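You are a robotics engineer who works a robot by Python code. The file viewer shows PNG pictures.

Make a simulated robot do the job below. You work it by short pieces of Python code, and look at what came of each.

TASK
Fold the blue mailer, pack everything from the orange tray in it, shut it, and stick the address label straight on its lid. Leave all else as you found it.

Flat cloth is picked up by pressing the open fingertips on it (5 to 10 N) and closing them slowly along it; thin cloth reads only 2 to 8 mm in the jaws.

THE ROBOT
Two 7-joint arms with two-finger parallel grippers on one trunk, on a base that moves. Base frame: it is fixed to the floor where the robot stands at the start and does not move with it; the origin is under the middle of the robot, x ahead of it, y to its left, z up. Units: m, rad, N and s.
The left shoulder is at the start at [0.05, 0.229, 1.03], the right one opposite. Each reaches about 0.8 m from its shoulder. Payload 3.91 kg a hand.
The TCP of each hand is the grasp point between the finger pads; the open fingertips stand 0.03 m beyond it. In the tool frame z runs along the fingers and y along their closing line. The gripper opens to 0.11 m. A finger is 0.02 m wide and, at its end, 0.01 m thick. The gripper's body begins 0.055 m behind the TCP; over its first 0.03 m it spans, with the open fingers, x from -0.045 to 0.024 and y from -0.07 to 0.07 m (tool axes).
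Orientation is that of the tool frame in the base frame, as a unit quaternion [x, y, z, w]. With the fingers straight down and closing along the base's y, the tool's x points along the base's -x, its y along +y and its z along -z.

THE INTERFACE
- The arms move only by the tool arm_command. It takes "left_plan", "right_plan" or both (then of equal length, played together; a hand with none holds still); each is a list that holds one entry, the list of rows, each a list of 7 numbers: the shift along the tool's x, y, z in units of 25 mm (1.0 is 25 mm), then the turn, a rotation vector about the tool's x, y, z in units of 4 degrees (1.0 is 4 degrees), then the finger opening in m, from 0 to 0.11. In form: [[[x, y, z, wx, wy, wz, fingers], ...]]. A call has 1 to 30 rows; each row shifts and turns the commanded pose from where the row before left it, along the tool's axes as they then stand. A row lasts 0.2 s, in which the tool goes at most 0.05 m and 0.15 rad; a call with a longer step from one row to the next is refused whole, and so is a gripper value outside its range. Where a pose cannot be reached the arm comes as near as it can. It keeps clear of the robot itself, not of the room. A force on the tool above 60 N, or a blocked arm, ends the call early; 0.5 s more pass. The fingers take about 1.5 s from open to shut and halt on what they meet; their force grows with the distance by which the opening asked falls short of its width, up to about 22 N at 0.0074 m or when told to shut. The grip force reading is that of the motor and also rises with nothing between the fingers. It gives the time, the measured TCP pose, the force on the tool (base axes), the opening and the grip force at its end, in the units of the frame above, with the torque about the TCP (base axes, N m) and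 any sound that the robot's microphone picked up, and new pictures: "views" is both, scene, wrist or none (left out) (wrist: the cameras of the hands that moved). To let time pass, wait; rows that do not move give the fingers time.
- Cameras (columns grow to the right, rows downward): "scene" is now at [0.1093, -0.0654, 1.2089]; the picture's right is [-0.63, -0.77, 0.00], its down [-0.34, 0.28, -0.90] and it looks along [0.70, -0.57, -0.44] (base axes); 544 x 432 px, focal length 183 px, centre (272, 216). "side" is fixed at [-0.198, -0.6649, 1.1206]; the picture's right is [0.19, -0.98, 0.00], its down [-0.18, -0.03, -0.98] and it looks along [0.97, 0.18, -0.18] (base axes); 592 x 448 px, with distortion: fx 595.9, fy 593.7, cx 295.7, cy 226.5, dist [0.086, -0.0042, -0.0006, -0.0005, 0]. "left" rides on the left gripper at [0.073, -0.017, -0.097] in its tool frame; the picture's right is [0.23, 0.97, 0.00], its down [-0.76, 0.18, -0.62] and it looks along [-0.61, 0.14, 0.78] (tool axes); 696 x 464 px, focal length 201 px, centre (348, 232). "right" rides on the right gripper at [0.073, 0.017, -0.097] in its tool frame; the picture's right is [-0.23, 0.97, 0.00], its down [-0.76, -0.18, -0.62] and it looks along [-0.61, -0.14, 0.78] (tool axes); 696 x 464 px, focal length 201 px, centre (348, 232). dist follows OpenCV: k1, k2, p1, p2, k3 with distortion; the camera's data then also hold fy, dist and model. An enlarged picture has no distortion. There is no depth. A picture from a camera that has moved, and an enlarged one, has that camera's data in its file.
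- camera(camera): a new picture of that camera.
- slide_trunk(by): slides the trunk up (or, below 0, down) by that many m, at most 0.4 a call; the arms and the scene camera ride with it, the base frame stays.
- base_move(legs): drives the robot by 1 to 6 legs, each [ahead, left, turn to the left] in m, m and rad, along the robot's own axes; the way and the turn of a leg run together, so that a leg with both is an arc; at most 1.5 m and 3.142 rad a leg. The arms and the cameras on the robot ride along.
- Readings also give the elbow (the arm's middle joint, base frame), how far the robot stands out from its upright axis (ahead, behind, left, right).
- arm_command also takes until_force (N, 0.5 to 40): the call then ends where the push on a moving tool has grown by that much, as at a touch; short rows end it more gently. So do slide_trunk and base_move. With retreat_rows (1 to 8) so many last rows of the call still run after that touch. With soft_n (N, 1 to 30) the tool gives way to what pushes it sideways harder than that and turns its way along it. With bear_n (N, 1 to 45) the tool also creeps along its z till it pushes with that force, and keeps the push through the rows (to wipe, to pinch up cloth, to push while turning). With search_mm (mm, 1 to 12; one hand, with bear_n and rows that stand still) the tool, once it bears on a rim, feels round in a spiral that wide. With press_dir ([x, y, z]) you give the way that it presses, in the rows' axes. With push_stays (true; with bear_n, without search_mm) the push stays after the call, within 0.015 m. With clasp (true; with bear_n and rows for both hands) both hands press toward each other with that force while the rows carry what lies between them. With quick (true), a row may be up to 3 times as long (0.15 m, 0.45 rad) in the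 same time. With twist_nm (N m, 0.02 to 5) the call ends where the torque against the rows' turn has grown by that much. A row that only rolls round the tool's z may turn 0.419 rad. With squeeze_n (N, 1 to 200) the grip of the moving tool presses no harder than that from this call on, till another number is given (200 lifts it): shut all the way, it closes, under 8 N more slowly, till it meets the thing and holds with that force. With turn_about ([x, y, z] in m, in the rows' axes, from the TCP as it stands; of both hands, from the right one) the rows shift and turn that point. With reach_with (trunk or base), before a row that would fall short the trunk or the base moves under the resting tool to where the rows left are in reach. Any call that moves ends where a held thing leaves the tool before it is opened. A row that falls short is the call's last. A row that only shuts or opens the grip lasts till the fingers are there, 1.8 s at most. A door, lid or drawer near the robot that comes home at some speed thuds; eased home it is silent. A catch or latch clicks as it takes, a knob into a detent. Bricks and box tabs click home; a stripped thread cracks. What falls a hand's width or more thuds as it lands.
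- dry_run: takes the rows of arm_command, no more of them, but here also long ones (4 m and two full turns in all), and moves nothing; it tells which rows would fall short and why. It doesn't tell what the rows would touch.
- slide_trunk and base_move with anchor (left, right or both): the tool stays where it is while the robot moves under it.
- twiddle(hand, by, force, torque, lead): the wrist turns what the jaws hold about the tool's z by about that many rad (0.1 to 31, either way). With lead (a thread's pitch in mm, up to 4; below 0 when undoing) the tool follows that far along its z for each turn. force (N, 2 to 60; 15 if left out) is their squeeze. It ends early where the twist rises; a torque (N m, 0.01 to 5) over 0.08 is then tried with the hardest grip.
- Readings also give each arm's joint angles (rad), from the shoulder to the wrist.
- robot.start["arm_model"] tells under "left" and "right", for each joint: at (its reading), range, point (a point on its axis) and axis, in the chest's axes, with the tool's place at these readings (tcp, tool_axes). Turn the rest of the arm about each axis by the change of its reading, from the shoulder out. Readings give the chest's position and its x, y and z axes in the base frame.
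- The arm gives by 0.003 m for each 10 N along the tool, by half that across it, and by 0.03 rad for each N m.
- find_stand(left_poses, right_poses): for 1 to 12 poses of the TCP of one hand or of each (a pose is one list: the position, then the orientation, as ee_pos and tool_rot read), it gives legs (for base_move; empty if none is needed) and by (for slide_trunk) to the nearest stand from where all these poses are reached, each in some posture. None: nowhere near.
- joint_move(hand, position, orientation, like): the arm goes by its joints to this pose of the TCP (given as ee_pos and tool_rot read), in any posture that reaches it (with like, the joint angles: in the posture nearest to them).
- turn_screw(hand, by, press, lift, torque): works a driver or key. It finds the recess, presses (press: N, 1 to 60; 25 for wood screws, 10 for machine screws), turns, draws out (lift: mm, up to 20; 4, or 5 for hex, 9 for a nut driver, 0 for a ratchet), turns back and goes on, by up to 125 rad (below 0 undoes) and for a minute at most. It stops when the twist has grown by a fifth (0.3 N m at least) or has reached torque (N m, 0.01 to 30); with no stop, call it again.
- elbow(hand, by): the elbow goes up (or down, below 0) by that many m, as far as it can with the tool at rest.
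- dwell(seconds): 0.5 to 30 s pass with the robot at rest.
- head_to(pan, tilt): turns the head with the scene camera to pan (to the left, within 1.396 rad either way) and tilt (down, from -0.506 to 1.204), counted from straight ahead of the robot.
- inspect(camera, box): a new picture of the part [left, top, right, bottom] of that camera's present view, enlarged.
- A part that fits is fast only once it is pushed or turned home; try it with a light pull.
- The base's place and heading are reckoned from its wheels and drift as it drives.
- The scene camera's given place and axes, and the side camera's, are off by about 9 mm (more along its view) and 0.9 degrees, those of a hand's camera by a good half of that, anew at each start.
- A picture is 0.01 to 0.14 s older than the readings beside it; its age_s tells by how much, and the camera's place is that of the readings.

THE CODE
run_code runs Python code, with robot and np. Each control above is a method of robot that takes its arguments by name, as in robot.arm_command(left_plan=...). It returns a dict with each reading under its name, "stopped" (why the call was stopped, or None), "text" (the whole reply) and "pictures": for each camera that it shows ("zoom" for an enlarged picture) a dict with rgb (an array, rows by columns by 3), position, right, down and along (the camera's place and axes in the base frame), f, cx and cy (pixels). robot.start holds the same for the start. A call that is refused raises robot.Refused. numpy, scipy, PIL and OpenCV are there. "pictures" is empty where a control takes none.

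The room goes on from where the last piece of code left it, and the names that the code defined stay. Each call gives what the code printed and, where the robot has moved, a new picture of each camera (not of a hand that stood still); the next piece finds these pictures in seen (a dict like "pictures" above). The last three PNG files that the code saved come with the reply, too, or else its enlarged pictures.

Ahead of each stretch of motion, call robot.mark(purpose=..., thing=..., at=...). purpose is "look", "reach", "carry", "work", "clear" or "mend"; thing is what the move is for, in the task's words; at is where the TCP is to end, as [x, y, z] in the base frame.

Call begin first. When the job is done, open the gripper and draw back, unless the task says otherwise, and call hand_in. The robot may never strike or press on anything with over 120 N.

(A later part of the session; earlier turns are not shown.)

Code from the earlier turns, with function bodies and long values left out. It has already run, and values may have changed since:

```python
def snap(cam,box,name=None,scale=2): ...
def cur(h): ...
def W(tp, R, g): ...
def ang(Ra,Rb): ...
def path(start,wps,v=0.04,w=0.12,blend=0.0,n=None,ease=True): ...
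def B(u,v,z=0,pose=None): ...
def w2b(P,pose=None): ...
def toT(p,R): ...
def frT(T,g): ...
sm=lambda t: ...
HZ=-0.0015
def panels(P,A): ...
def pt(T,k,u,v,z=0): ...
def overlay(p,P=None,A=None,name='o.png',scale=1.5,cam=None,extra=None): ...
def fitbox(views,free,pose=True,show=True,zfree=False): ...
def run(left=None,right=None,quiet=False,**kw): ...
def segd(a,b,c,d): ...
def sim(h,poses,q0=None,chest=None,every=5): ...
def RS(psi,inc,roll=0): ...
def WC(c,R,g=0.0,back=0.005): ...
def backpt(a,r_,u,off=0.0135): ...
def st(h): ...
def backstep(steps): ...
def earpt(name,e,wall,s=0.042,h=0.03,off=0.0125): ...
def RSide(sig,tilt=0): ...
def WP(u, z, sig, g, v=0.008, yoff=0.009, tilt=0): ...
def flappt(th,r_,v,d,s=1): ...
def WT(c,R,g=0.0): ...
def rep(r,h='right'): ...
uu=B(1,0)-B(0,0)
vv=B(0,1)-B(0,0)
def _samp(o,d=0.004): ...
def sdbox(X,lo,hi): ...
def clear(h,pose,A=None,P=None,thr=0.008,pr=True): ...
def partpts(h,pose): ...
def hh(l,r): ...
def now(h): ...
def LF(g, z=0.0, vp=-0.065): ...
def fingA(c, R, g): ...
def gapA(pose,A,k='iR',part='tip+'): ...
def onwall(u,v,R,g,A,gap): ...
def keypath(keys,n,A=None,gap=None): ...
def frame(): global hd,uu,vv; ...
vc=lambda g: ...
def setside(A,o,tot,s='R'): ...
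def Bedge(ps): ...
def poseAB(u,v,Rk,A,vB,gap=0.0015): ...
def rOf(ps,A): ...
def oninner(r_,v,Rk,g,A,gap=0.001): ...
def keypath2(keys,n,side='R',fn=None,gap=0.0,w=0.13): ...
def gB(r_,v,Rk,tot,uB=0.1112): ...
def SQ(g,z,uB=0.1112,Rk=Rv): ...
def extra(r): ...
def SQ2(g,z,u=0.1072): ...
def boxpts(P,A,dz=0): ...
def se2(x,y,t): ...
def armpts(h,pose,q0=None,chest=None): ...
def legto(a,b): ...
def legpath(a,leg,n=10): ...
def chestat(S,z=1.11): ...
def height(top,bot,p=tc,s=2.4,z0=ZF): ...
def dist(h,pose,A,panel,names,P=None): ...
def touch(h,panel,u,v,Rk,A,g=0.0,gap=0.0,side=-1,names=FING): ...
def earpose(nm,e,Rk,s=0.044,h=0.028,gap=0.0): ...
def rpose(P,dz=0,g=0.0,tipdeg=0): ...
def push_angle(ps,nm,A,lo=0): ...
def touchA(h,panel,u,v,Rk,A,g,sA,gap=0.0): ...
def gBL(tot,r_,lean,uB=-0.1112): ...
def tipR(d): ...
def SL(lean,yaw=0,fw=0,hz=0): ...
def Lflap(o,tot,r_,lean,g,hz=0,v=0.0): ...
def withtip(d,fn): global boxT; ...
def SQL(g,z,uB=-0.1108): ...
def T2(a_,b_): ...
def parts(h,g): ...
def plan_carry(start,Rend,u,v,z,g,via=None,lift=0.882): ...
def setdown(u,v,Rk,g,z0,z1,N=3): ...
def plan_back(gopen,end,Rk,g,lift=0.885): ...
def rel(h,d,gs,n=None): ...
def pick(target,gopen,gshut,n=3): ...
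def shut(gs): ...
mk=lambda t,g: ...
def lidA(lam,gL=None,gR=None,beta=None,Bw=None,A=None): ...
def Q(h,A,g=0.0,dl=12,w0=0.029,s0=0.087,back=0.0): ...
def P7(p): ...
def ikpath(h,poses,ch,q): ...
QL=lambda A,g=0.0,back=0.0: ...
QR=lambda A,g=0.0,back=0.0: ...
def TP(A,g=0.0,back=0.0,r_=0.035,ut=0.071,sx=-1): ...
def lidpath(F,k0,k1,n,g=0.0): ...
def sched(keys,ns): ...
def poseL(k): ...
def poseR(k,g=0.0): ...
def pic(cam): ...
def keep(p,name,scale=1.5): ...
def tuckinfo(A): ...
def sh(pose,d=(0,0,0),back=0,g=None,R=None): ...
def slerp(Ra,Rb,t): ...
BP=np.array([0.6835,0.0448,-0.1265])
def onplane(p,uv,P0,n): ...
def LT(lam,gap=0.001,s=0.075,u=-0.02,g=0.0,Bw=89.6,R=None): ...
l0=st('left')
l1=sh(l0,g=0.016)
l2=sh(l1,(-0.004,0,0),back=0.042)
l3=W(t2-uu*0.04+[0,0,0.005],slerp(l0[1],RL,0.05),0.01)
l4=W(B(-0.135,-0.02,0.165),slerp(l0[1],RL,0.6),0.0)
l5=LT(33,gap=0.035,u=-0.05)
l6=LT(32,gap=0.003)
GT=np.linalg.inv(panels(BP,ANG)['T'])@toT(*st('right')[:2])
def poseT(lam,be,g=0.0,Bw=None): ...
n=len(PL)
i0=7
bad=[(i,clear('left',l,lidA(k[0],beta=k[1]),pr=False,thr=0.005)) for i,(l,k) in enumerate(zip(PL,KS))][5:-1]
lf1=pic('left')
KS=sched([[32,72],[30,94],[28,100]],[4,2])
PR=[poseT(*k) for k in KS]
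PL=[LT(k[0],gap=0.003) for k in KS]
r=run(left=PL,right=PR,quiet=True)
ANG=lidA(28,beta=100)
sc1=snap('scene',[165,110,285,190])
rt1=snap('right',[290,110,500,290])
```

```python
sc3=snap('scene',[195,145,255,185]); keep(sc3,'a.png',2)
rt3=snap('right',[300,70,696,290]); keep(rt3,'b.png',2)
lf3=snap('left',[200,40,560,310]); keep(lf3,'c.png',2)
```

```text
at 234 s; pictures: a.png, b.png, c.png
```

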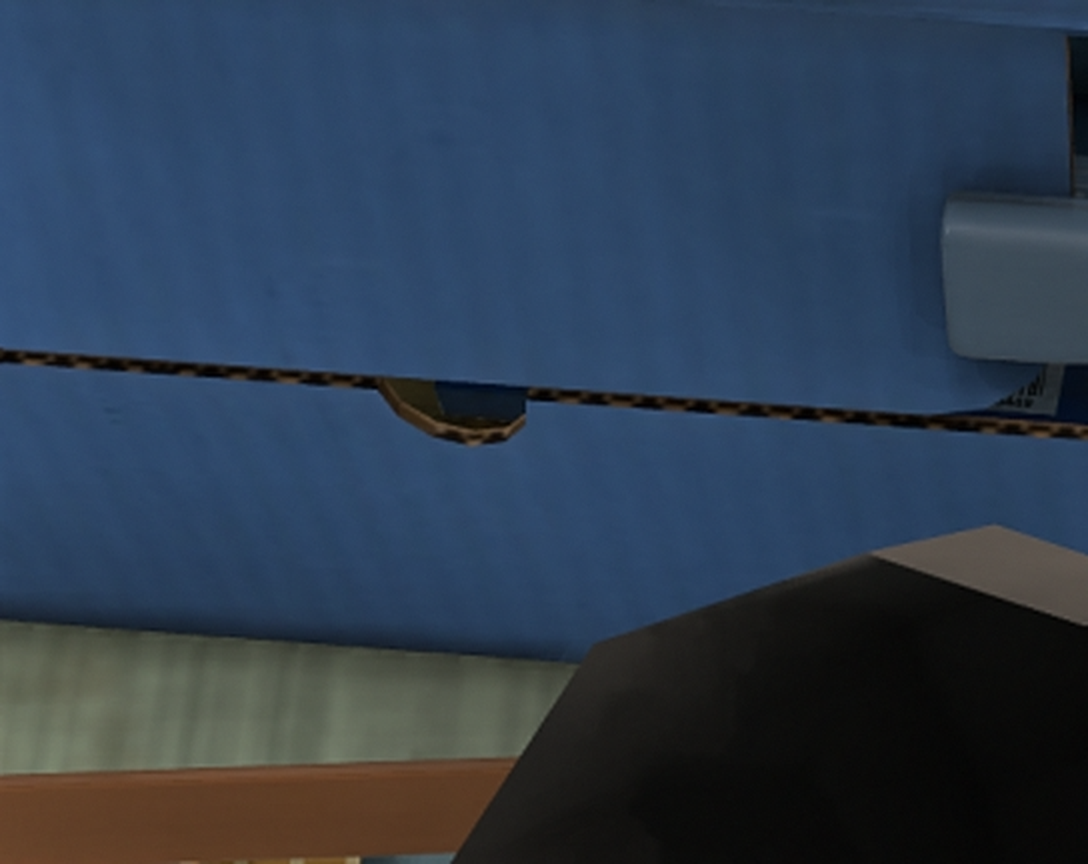

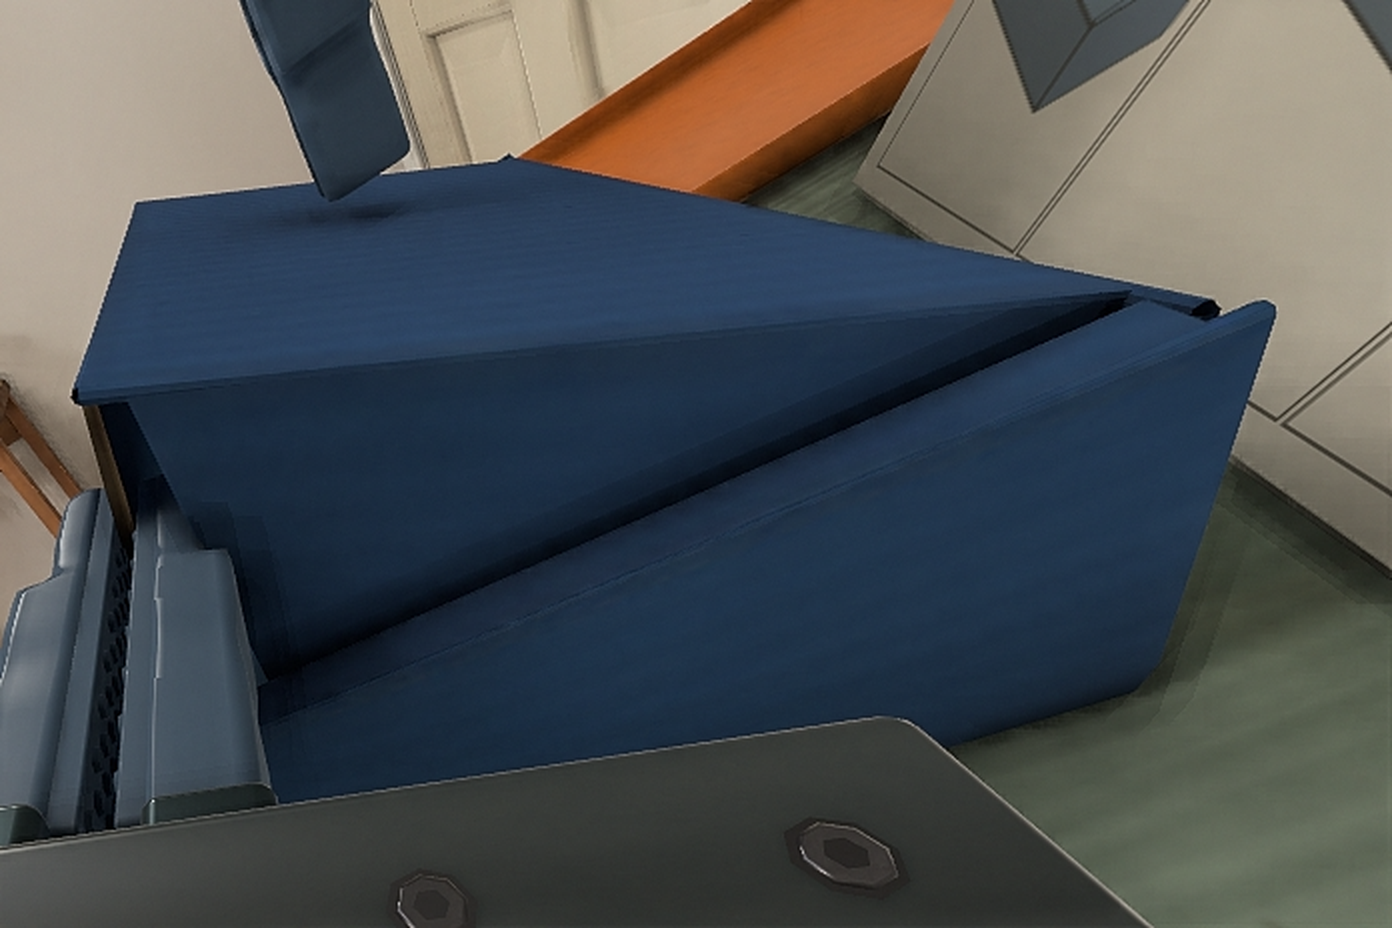

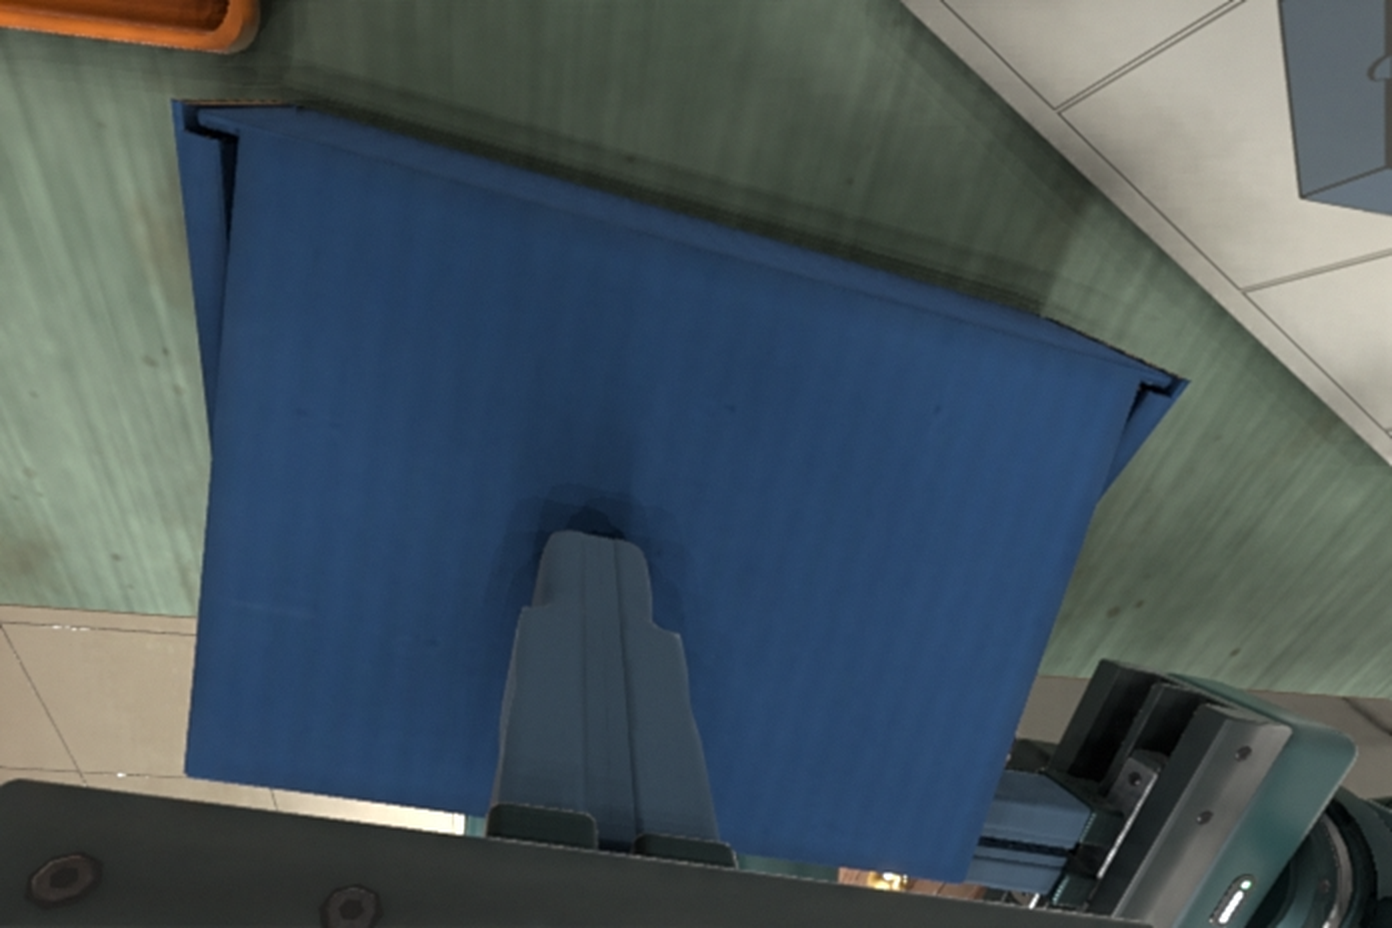

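```python
vr=(rt3,2,[(('L',0.0985,0.261,HZ),(78,396)),(('L',-0.0985,0.261,-.003),(136,204)),(('B',0.106,0.131,HZ),(1210,308)),(('oR',0.1715,0.068,-.003),(1274,306)),(('oR',0.109,0.068,-.003),(1145,688)),(('oL',-0.1715,0.068,-.002),(509,157))])
vl=(lf3,2,[(('oL',-0.1715,0.068,-.003),(173,100)),(('oR',0.1715,0.068,-.003),(1189,380)),(('B',-0.106,0.131,HZ),(200,116)),(('B',0.106,0.131,HZ),(1170,385)),(('L',-0.0985,0.262,-.003),(186,775)),(('L',0.0985,0.262,-.003),(965,882)),(('base',-0.109,0.068,-.003),(298,107)),(('base',0.109,0.068,-.003),(1044,318))])
vs=(sc1,2,[(('F',-0.106,-0.13,HZ),(142,520)),(('F',0.106,-0.13,HZ),(870,571)),(('base',-0.106,-0.069,-.003),(224,657)),(('oR',.1715,.068,-.002),(920,251)),(('oL',-.1715,.068,-.002),(263,209)),(('L',0.0985,0.261,HZ),(825,366)),(('L',-0.0985,0.261,HZ),(102,318)),(('B',0.106,0.131,HZ),(908,253)),(('B',-0.106,0.131,HZ),(275,213))])
res={}
for nm,v,fr in (('r',[vr],['L','B']),('l',[vl],['L','B']),('s',[vs],['L','B','F']),('all',[vr,vl,vs],['L','B','F'])):
    P,A=fitbox(v,fr,zfree=True); print('   lam',round(180-A['B']-A['L'],1)); res[nm]=(P,A)
# tuck angle from its right edge in the right camera
q=[onplane(rt1,np.array(uv)/2,B(0.0935,0,0),uu) for uv in ((340,278),(365,365),(392,455))]; print([w2b(x) for x in q])
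d=w2b(q[2])-w2b(q[0]); print('tuck below horizontal',np.degrees(np.arctan2(-d[2],-d[1])))
R=cur('right')[1]; print('hand',np.degrees(np.arctan2(R[2,0],R[:,0]@vv)))
```

```text
pose [ 0.6906  0.0465 -0.1331] -7.6 dz 0.0025 {'L': np.float64(63.4), 'B': np.float64(91.4)} res mm [ 0.1  1.  -0.1 -0.7 -0.1 -0.3 -0.4  1.2  1.  -0.5 -0.2 -0.2]
   lam 25.2
pose [ 0.6872  0.0444 -0.1371] -7.9 dz 0.0015 {'L': np.float64(63.7), 'B': np.float64(91.0)} res mm [ 1.   0.5 -0.   1.   0.3 -0.   0.6 -0.3  0.4  0.7 -0.4  0.4 -1.1 -1.6 -1.5 -1.3]
   lam 25.3
pose [ 0.6905  0.0484 -0.1359] -7.8 dz 0.0012 {'L': np.float64(63.1), 'B': np.float64(91.6), 'F': np.float64(88.8)} res mm [ 0.6 -0.  -3.7  0.1  2.1  1.1 -0.2 -0.2  0.9 -0.  -0.   0.2 -1.1  0.1  0.5 -0.3 -0.8 -0.5]
   lam 25.4
pose [ 0.6882  0.0453 -0.132 ] -7.6 dz 0.0037 {'L': np.float64(63.9), 'B': np.float64(91.1), 'F': np.float64(88.6)} res mm [-2.2  1.9 -2.9  0.1 -1.   0.2 -2.   2.1 -0.7  1.3 -3.1  0.3 -2.7 -0.7  2.  -0.6 -3.1 -0.9  2.3 -1.5 -1.4  2.1  0.2  1.4 -4.1 -2.7 -0.3 -3.1  2.5  0.4 -0.3
 -0.1  4.2  1.6  3.  -1.2  2.6 -0.6  3.5 -0.   1.3  0.4  3.7 -1.7  1.1 -1.4]
   lam 25.0
[array([ 0.0935, -0.0445,  0.1174]), array([ 0.0935, -0.0474,  0.1091]), array([ 0.0935, -0.0506,  0.0994])]
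tuck below horizontal 71.45764502482609
hand 71.76902802144437
at 234 s; pictures: none, as the robot has not moved
```

```python
ZB=0.8035; BP=np.array([0.688,0.045,-0.135]); frame(); ANG['F']=88.7; ANG=lidA(25.3,beta=96.8,Bw=91.2)
GT=np.linalg.inv(panels(BP,ANG)['T'])@toT(*st('right')[:2]); print(GT.round(4))
def GP(lam,be,gA=0.0,gB=0.0,sA=0.075,dB=0.032,u=-0.005,sx=-1,up=0.0):
    T=panels(BP,lidA(lam,beta=be))
    a=pt(T,'L',u,0.131+sA,-0.003-gA); b=pt(T,'T',u,0.261+dB,-0.003-gB)
    e=(a-b); g=np.linalg.norm(e); e/=g; x=uu*sx; z=np.cross(x,e); 
    if z[2]>0: z=-z
    return W((a+b)/2+[0,0,up],np.c_[x,np.cross(z,x),z],g)
for sx in (-1,1):
    G0=GP(27.5,96.8,0.0015,0.004,sx=sx); print(sx,w2b(G0[0]+0.03*G0[1][:,2]),G0[2],G0[1][:,2].round(2),clear('left',G0,lidA(27.5),pr=False))
    l0=st('left')
    a1=W(B(-0.018,0.012,0.128),slerp(l0[1],G0[1],0.12),0.015)
    a2=W(G0[0]+0.03*G0[1][:,2]+[0,0,0.036],slerp(l0[1],G0[1],0.85),G0[2]+0.012)
    a3=W(G0[0]+0.03*G0[1][:,2]+[0,0,0.016]-vv*0.003,G0[1],G0[2]+0.01)
    PL=path(l0,[a1,a2,a3,G0],v=0.025,w=0.14,blend=0.006)
    sim('left',PL,every=5)
    KS=sched([[25.3],[27.5],[27.5]],[4,len(PL)-4]); PR=[poseT(k[0],96.8) for k in KS]
    print(len(PL),[(i,clear('left',l,lidA(k[0]),pr=False,thr=0.006),hh(l,q)[0]) for i,(l,k,q) in enumerate(zip(PL,KS,PR))])
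    globals()['PL%d'%(sx+1)]=PL
```

```text
[[-0.0026 -0.0081 -1.      0.1043]
 [-1.     -0.0087  0.0027  0.2915]
 [-0.0087  0.9999 -0.0081 -0.0015]
 [ 0.      0.      0.      1.    ]]
-1 [-0.005  -0.0318  0.0962] 0.06683389014920603 [ 0.08 -0.01 -1.  ] {'tip+/L': 1.7, 'tip-/T': 4.0}
0 e0.000 [ 1.88  0.51 -1.93  1.51 -1.29  1.38  0.91] el [0.52 0.3  1.18] wr [0.7  0.06 1.13]
5 e0.000 [ 1.94  0.56 -1.93  1.64 -1.29  1.37  1.68] el [0.51 0.31 1.2 ] wr [0.67 0.06 1.15]
10 e0.000 [ 1.97  0.59 -1.96  1.78 -1.33  1.31  2.48] el [0.5  0.32 1.2 ] wr [0.64 0.06 1.14]
12 e0.000 [ 1.93  0.58 -1.99  1.78 -1.39  1.27  2.61] el [0.5  0.32 1.19] wr [0.64 0.06 1.12]
{}
13 [(0, {}, 0.093), (1, {}, 0.094), (2, {}, 0.088), (3, {}, 0.084), (4, {}, 0.082), (5, {}, 0.082), (6, {'tip-/L': 5.7, 'tip-/T': 5.7}, 0.082), (7, {}, 0.082), (8, {}, 0.084), (9, {}, 0.083), (10, {}, 0.075), (11, {}, 0.07), (12, {'tip+/L': 1.7, 'tip-/T': 4.0}, 0.069)]
1 [-0.005  -0.0318  0.0962] 0.06683389014920603 [ 0.08 -0.01 -1.  ] {'tip-/L': 1.7, 'tip+/T': 4.0}
0 e0.000 [ 1.87  0.51 -1.93  1.51 -1.3   1.39  0.78] el [0.52 0.3  1.18] wr [0.7  0.06 1.13]
5 e0.000 [ 1.89  0.56 -1.85  1.63 -1.35  1.44  0.18] el [0.51 0.31 1.19] wr [0.67 0.06 1.15]
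10 e0.000 [ 1.86  0.61 -1.81  1.78 -1.42  1.42 -0.41] el [0.51 0.32 1.18] wr [0.64 0.06 1.14]
12 e0.000 [ 1.81  0.61 -1.83  1.78 -1.48  1.38 -0.52] el [0.51 0.32 1.16] wr [0.64 0.06 1.12]
{}
13 [(0, {}, 0.094), (1, {}, 0.093), (2, {}, 0.086), (3, {}, 0.08), (4, {}, 0.072), (5, {}, 0.065), (6, {'tip+/L': 5.7, 'tip+/T': 5.7}, 0.061), (7, {}, 0.059), (8, {}, 0.059), (9, {}, 0.062), (10, {}, 0.066), (11, {}, 0.069), (12, {'tip-/L': 1.7, 'tip+/T': 4.0}, 0.069)]
at 234 s; pictures: none, as the robot has not moved
```

```python
G0=GP(27.5,96.8,0.0015,0.004,sx=1); l0=st('left')
a1=W(B(-0.018,0.010,0.133),slerp(l0[1],G0[1],0.14),0.018)
a2=W(G0[0]+0.03*G0[1][:,2]+[0,0,0.040],slerp(l0[1],G0[1],0.85),G0[2]+0.012)
a3=W(G0[0]+0.03*G0[1][:,2]+[0,0,0.018]-vv*0.003,G0[1],G0[2]+0.01)
PL=path(l0,[a1,a2,a3,G0],v=0.025,w=0.14,blend=0.006)
KS=sched([[25.3],[27.5],[27.5]],[4,len(PL)-4]); PR=[poseT(k[0],96.8) for k in KS]
robot.mark(purpose='reach',thing='lid and tuck flap of the blue mailer',at=[float(x) for x in G0[0]])
r=run(left=PL,right=PR,quiet=True); rep(r,'left'); rep(r,'right'); print(r['right_torque'])
ANG=lidA(27.5,beta=96.8)
sc1=snap('scene',[165,110,285,190]); overlay(sc1,name='a.png',scale=2); lf1=snap('left',[180,60,540,300]); overlay(lf1,name='b.png',scale=2); rt1=snap('right',[260,50,560,250]); keep(rt1,'c.png',2)
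```

```text
None F uvz [ 0.1 -0.6  0.6] tip [-0.0053 -0.0328  0.097 ] w 0.0666 0.0 el [0.509, 0.3244, 1.1693] q [1.834, 0.609, -1.864, 1.784, -1.457, 1.349, -0.515] {}
None F uvz [-1.5  0.6 -0.2] tip [ 0.0736 -0.059   0.0916] w 0.002 22.1 el [0.4613, -0.4687, 1.0385] q [1.33, 0.651, -1.948, 1.716, -2.477, -0.569, 0.888] {}
[-0.16, 0.24, -0.01]
at 238 s; pictures: scene, right, left, side, a.png, b.png, c.png
```

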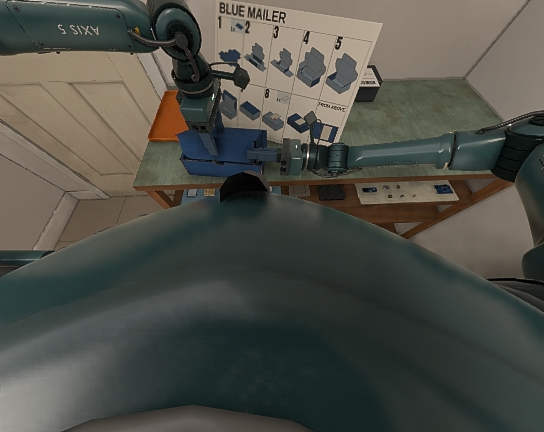

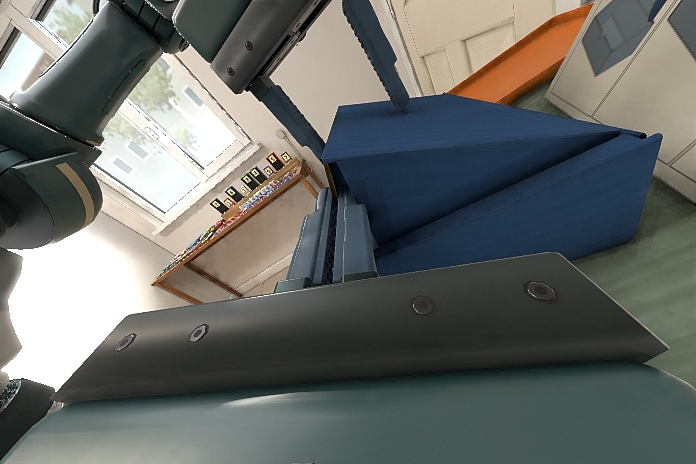

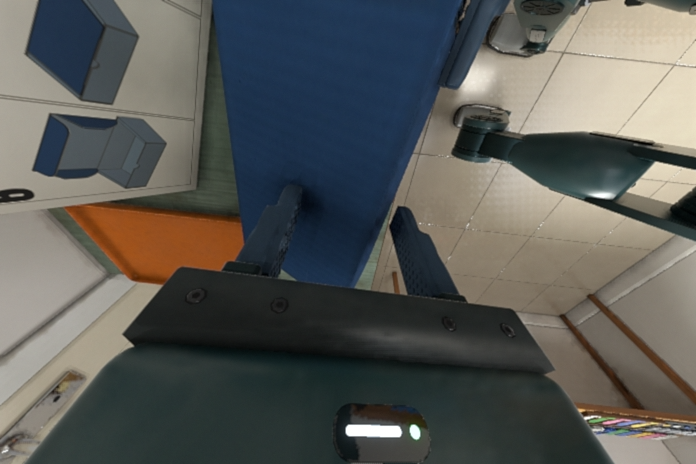

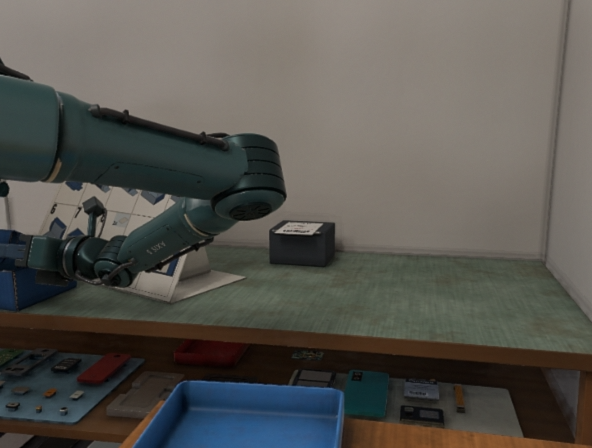

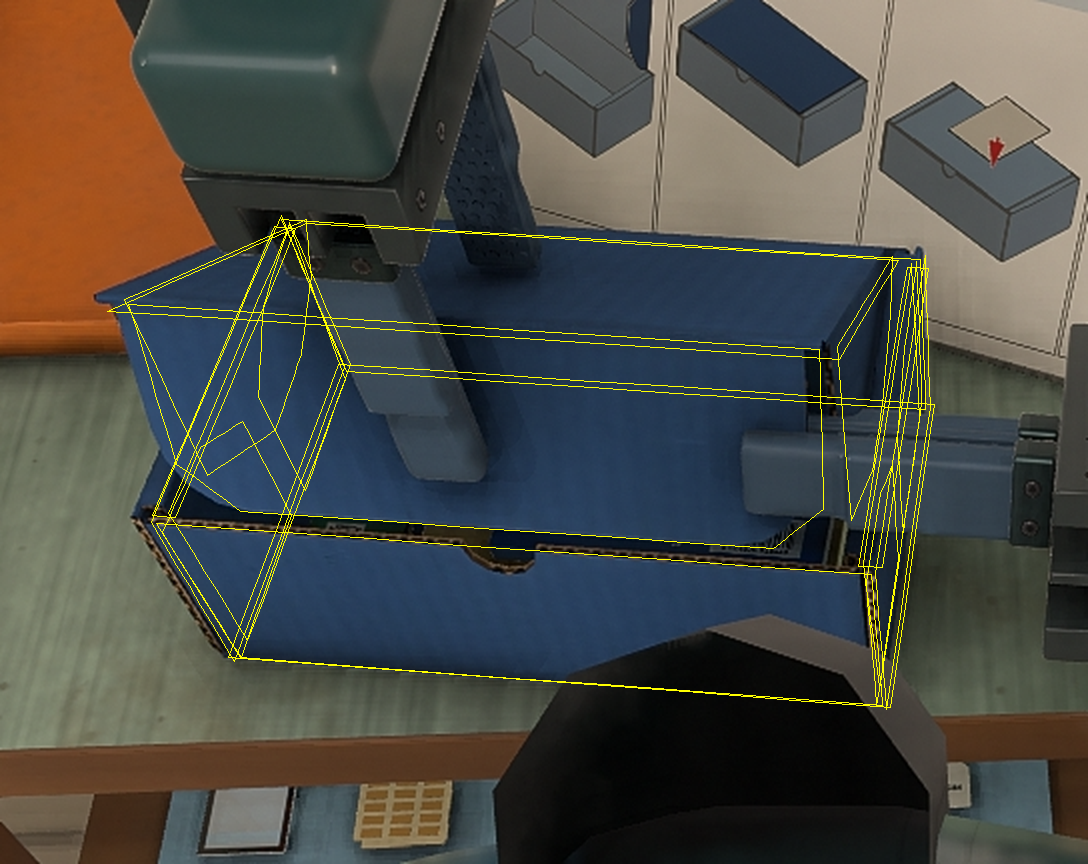

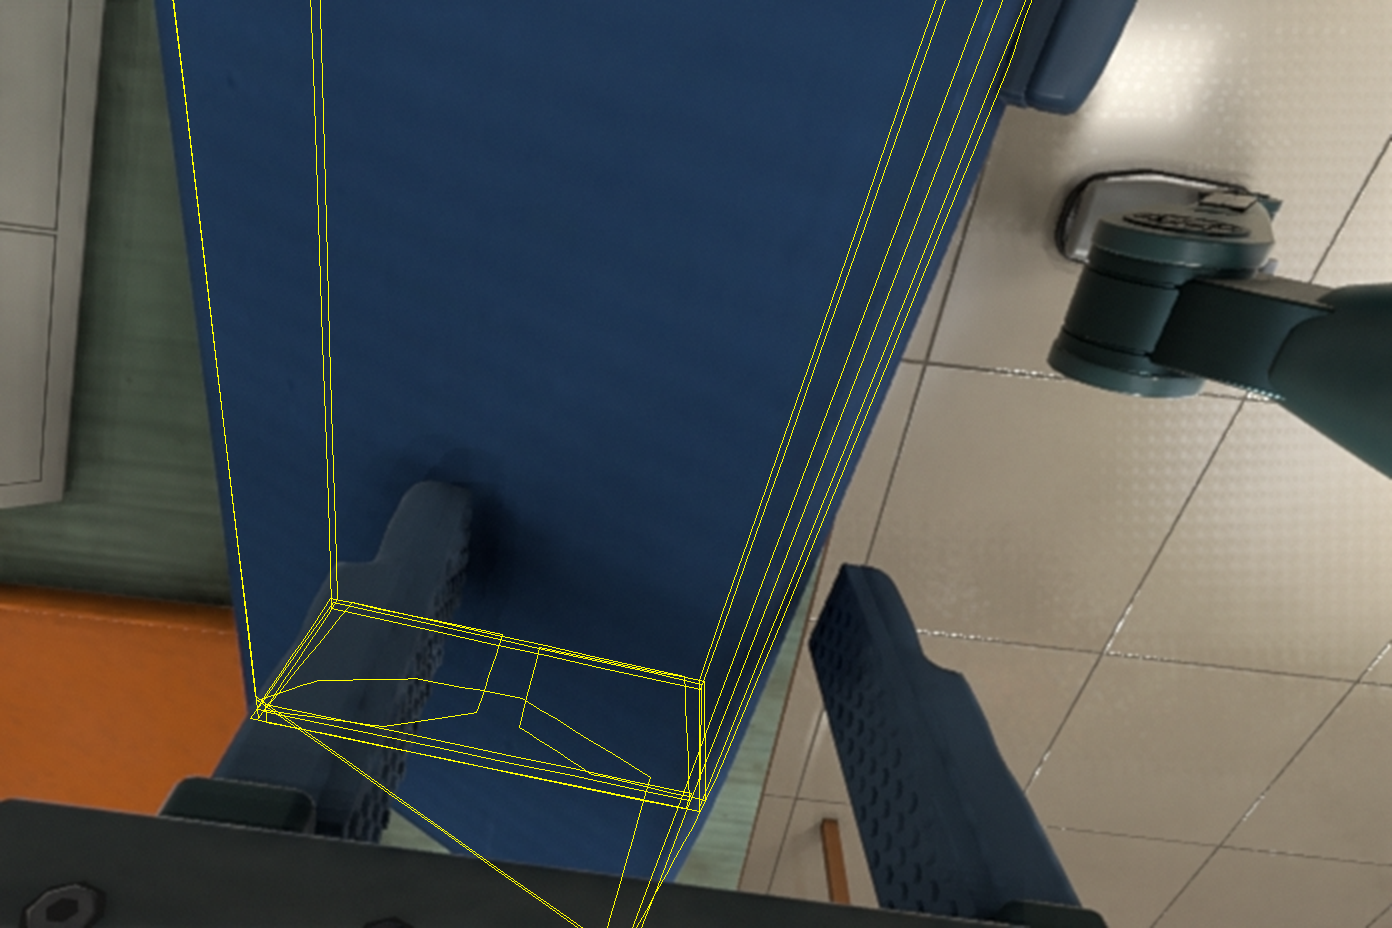

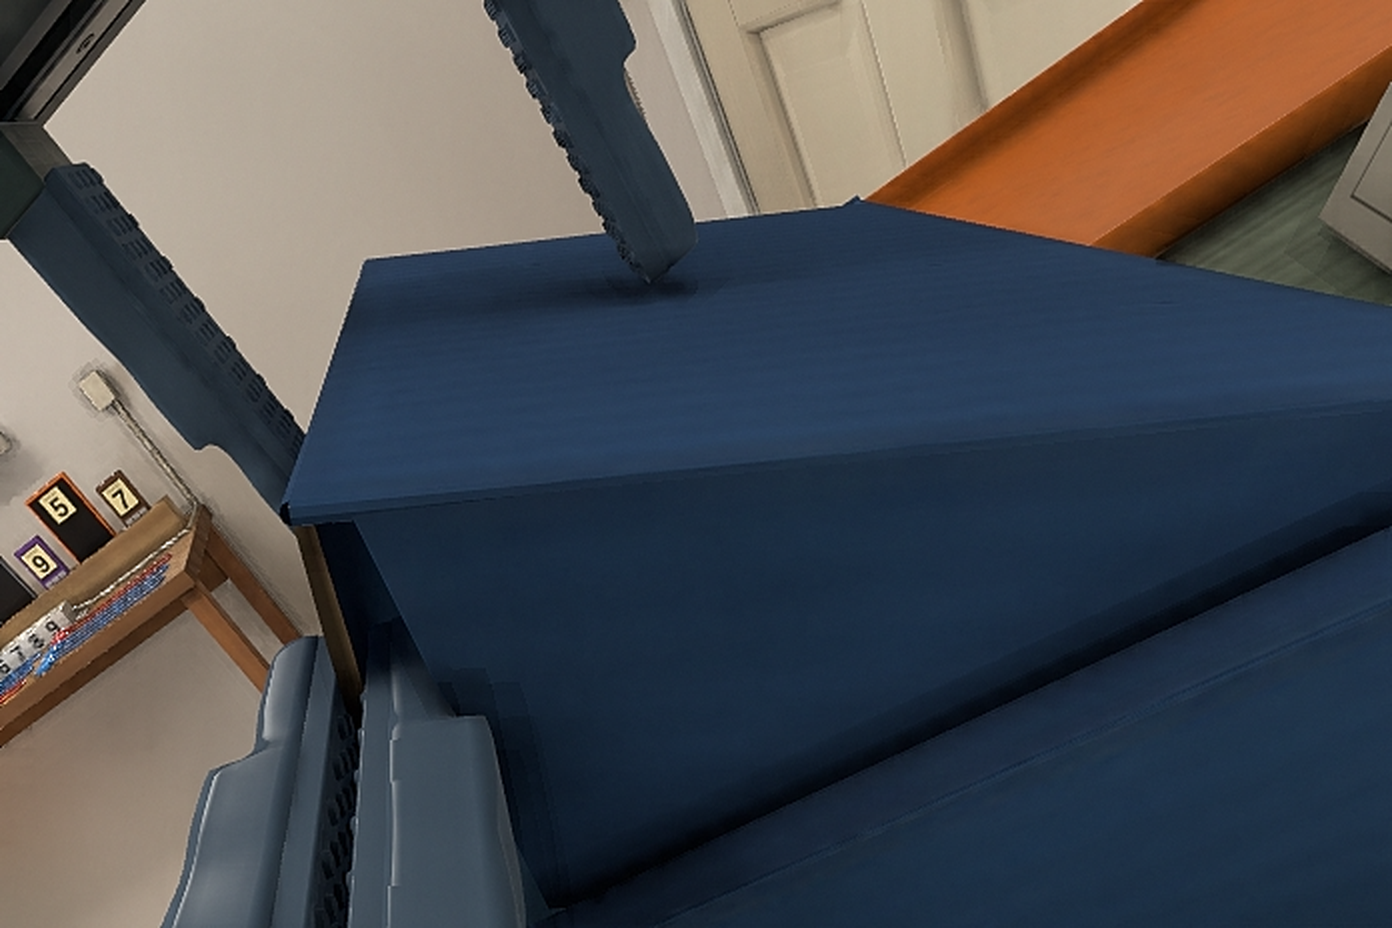

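```python
off=(0,0.0008,-0.0006)
G1=sh(GP(27.5,96.8,-0.001,-0.0015,sx=1),off); print(G1[2])
r0=st('right'); Rr=r0[1]; yo=Rr[:,1]*(-1 if Rr[:,1]@vv>0 else 1)   # outward from the tuck flap
ro=(r0[0]+yo*0.0036,Rr,0.0095)
PR=[r0,r0,r0,(r0[0]+yo*0.001,Rr,0.0095),(r0[0]+yo*0.0028,Rr,0.0095),ro,ro]+path(ro,[sh(ro,back=0.012),sh((ro[0]+yo*0.002,Rr,0.0095),back=0.045)],v=0.014)
PL=[G1]*len(PR)
robot.mark(purpose='work',thing='tuck flap of the blue mailer',at=[float(x) for x in G1[0]])
r=run(left=PL,right=PR,quiet=True); rep(r,'left'); rep(r,'right'); print(r['left_torque'])
sc1=snap('scene',[165,110,285,190]); keep(sc1,'a.png',2); lf1=snap('left',[180,0,540,240]); keep(lf1,'b.png',2); rt1=snap('right',[260,50,620,290]); keep(rt1,'c.png',2)
```

```text
0.060532990408706217
None F uvz [ 1.8 -2.5  2.7] tip [-0.0052 -0.0288  0.0955] w 0.0616 1.5 el [0.5087, 0.3201, 1.1699] q [1.827, 0.604, -1.866, 1.772, -1.459, 1.344, -0.524] {}
None F uvz [ 0.1 -0.4 -0.2] tip [ 0.12   -0.0661  0.0941] w 0.0099 0.1 el [0.4357, -0.4999, 1.047] q [1.342, 0.782, -1.976, 1.775, -2.559, -0.628, 0.929] {}
[-0.02, 0.01, -0.02]
at 241 s; pictures: scene, right, left, side, a.png, b.png, c.png
```

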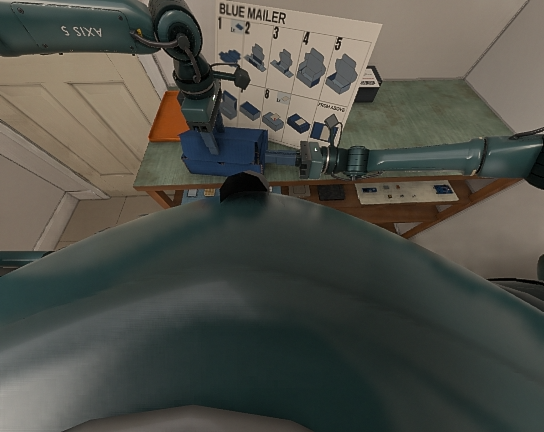

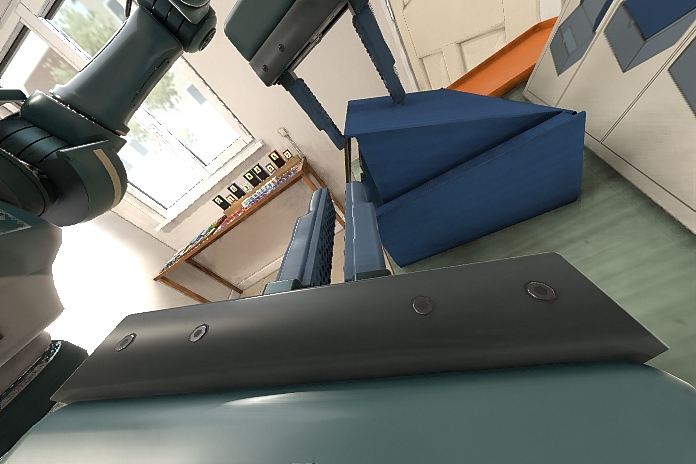

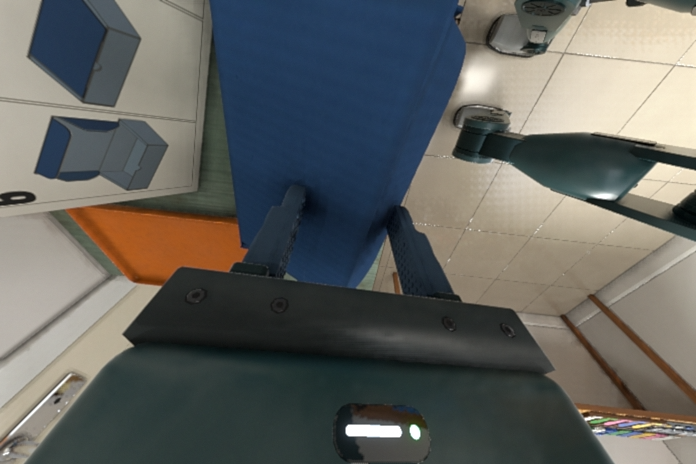

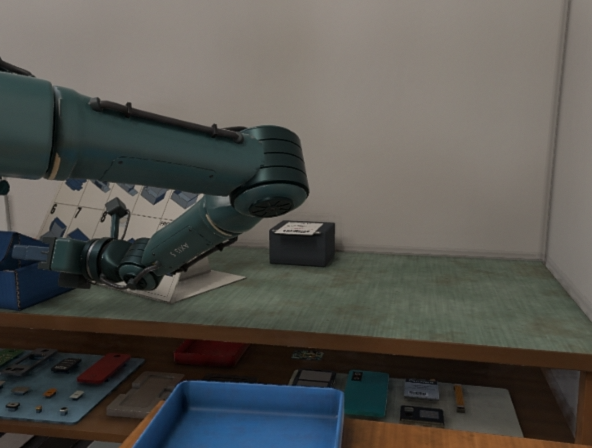

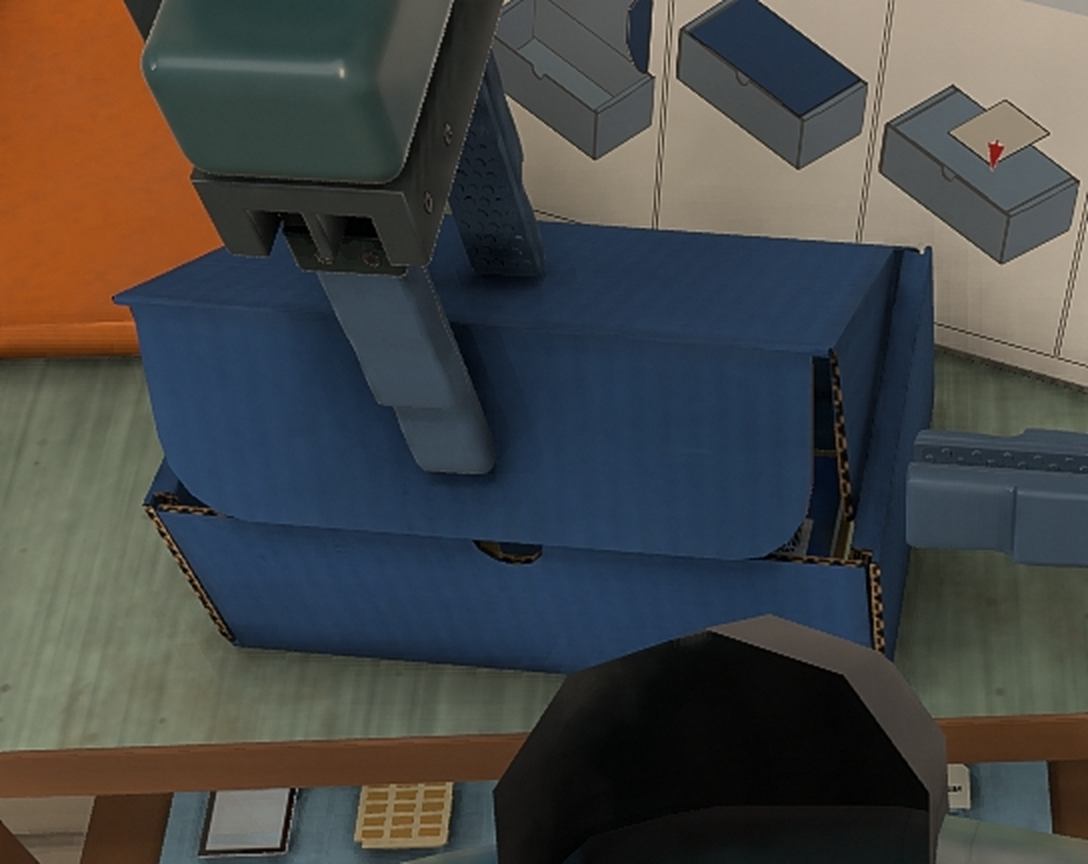

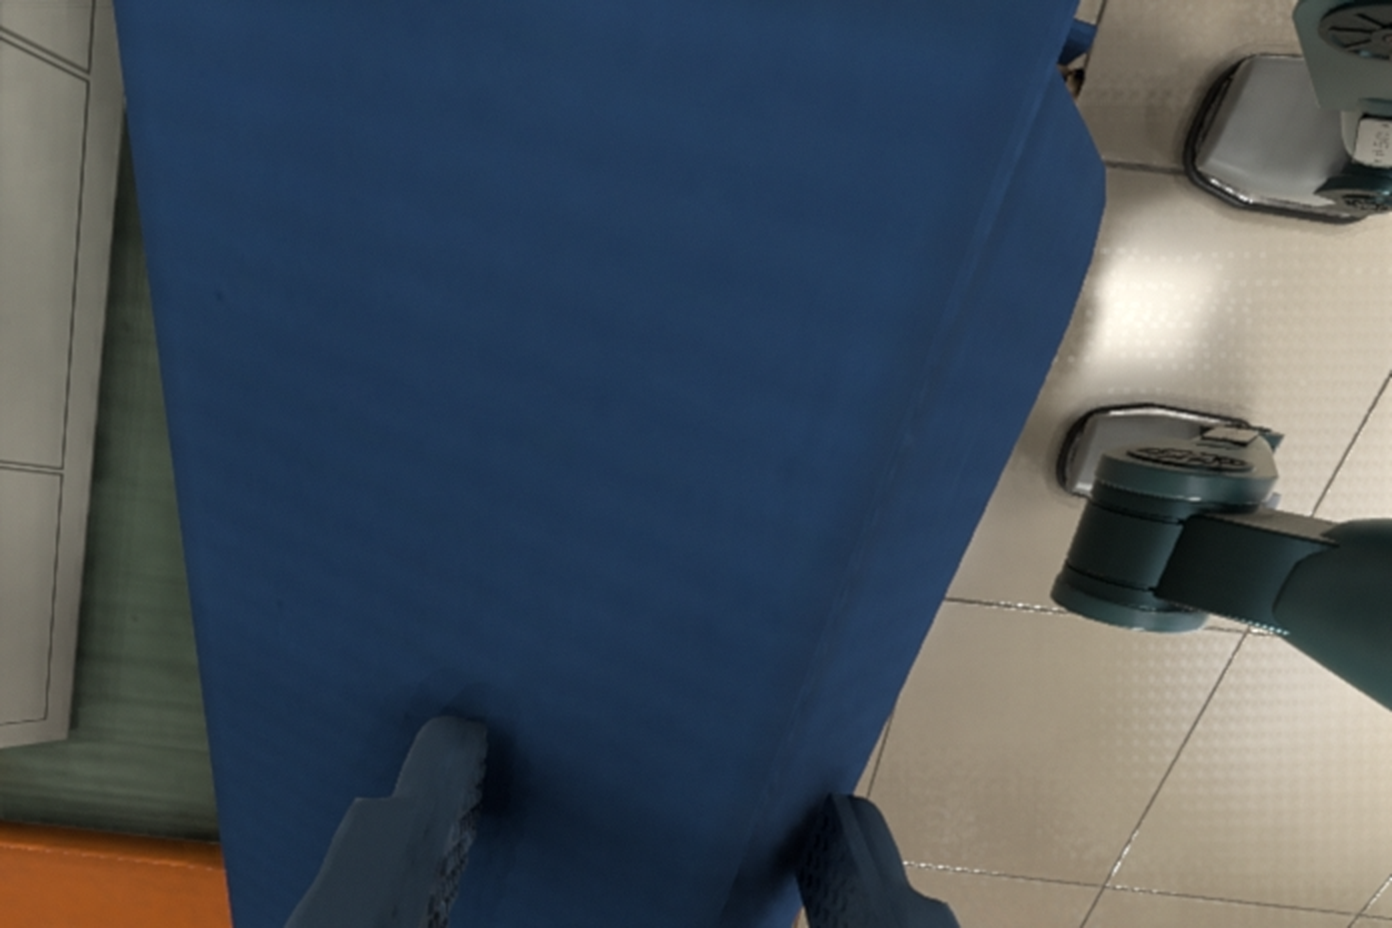

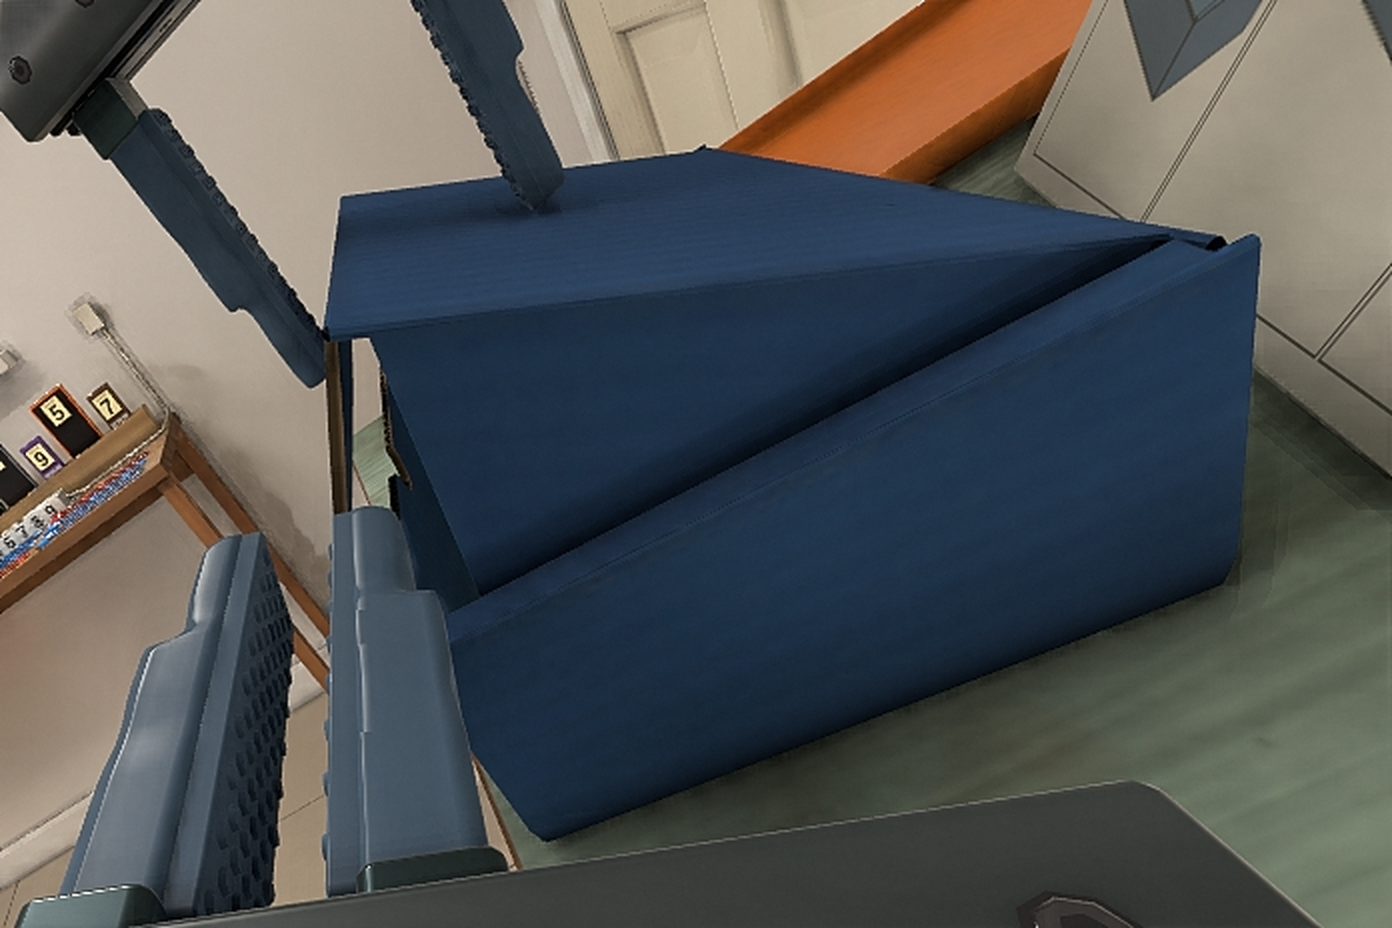

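```python
vr=(rt1,2,[(('L',0.0985,0.261,HZ),(328,334)),(('L',-0.0985,0.261,-.003),(342,197)),(('B',0.106,0.131,HZ),(1216,242)),(('oR',0.1715,0.068,-.003),(1259,237)),(('oR',0.109,0.068,-.003),(1228,580)),(('oR',0.109,-0.068,-.003),(547,838)),(('oL',-0.1715,0.068,-.002),(704,147))])
vs=(sc1,2,[(('F',-0.106,-0.13,HZ),(150,508)),(('F',0.106,-0.13,HZ),(874,564)),(('base',-0.106,-0.069,-.003),(236,645)),(('oR',.1715,.068,-.002),(930,248)),(('L',0.0985,0.261,HZ),(831,354)),(('L',-0.0985,0.261,HZ),(114,299))])
for nm,v,fr in (('r',[vr],['L','B']),('s',[vs],['L','F'])):
    P,A=fitbox(v,fr,zfree=True); print('   lam',round(180-A['B']-A['L'],1)); res[nm]=(P,A)
q=[onplane(rt1,np.array(uv)/2,B(0.0935,0,0),uu) for uv in ((334,343),(341,500))]; print([w2b(x) for x in q])
d=w2b(q[1])-w2b(q[0]); print('tuck below horizontal',np.degrees(np.arctan2(-d[2],-d[1])))
```

```text
pose [ 0.6962  0.045  -0.1401] -8.0 dz -0.0007 {'L': np.float64(62.0), 'B': np.float64(91.8)} res mm [ 0.8  0.5 -0.2 -0.4 -0.3 -0.  -0.4  0.9  1.8 -1.9 -1.2  0.5 -0.1 -0.1]
   lam 26.2
pose [ 0.6938  0.0454 -0.1504] -8.6 dz 0.0016 {'L': np.float64(63.1), 'F': np.float64(88.1)} res mm [ 0.9 -0.3 -3.3  0.6  0.8  0.5  0.1 -1.1  0.4  0.1 -1.3  0.1]
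   lam 25.7
[array([ 0.0935, -0.0438,  0.1164]), array([ 0.0935, -0.0582,  0.0918])]
tuck below horizontal 59.70017793908872
at 241 s; pictures: none, as the robot has not moved
```

```python
BP=np.array([0.6935,0.045,-0.143]); frame(); ANG['F']=88.5; ANG=lidA(26,beta=86,Bw=91.8)
l0=st('left'); e=l0[1][:,1]*(1 if l0[1][:,1]@vv>0 else -1)
def sq(d,up=0.0): return (l0[0]+e*d/2+[0,0,up],l0[1],l0[2]-d)
PL=[sq(0.0038,0.0004),sq(0.0076,0.0008),sq(0.0114,0.001),sq(0.0114,0.001)]
robot.mark(purpose='work',thing='tuck flap of the blue mailer',at=[float(x) for x in PL[-1][0]])
r=run(left=PL,quiet=True); rep(r,'left'); print(r['left_torque'])
sc1=snap('scene',[165,110,285,190]); keep(sc1,'a.png',2); lf1=snap('left',[300,0,540,240]); keep(lf1,'b.png',2); rt1=snap('right',[260,50,620,290]); keep(rt1,'c.png',2)
```

```text
None F uvz [ 0.5 -1.8  2. ] tip [-0.0047 -0.0284  0.0983] w 0.0495 1.7 el [0.5118, 0.3161, 1.1696] q [1.827, 0.59, -1.862, 1.745, -1.459, 1.351, -0.538] {}
[-0.01, 0.05, -0.04]
at 242 s; pictures: scene, left, side, a.png, b.png, c.png
```

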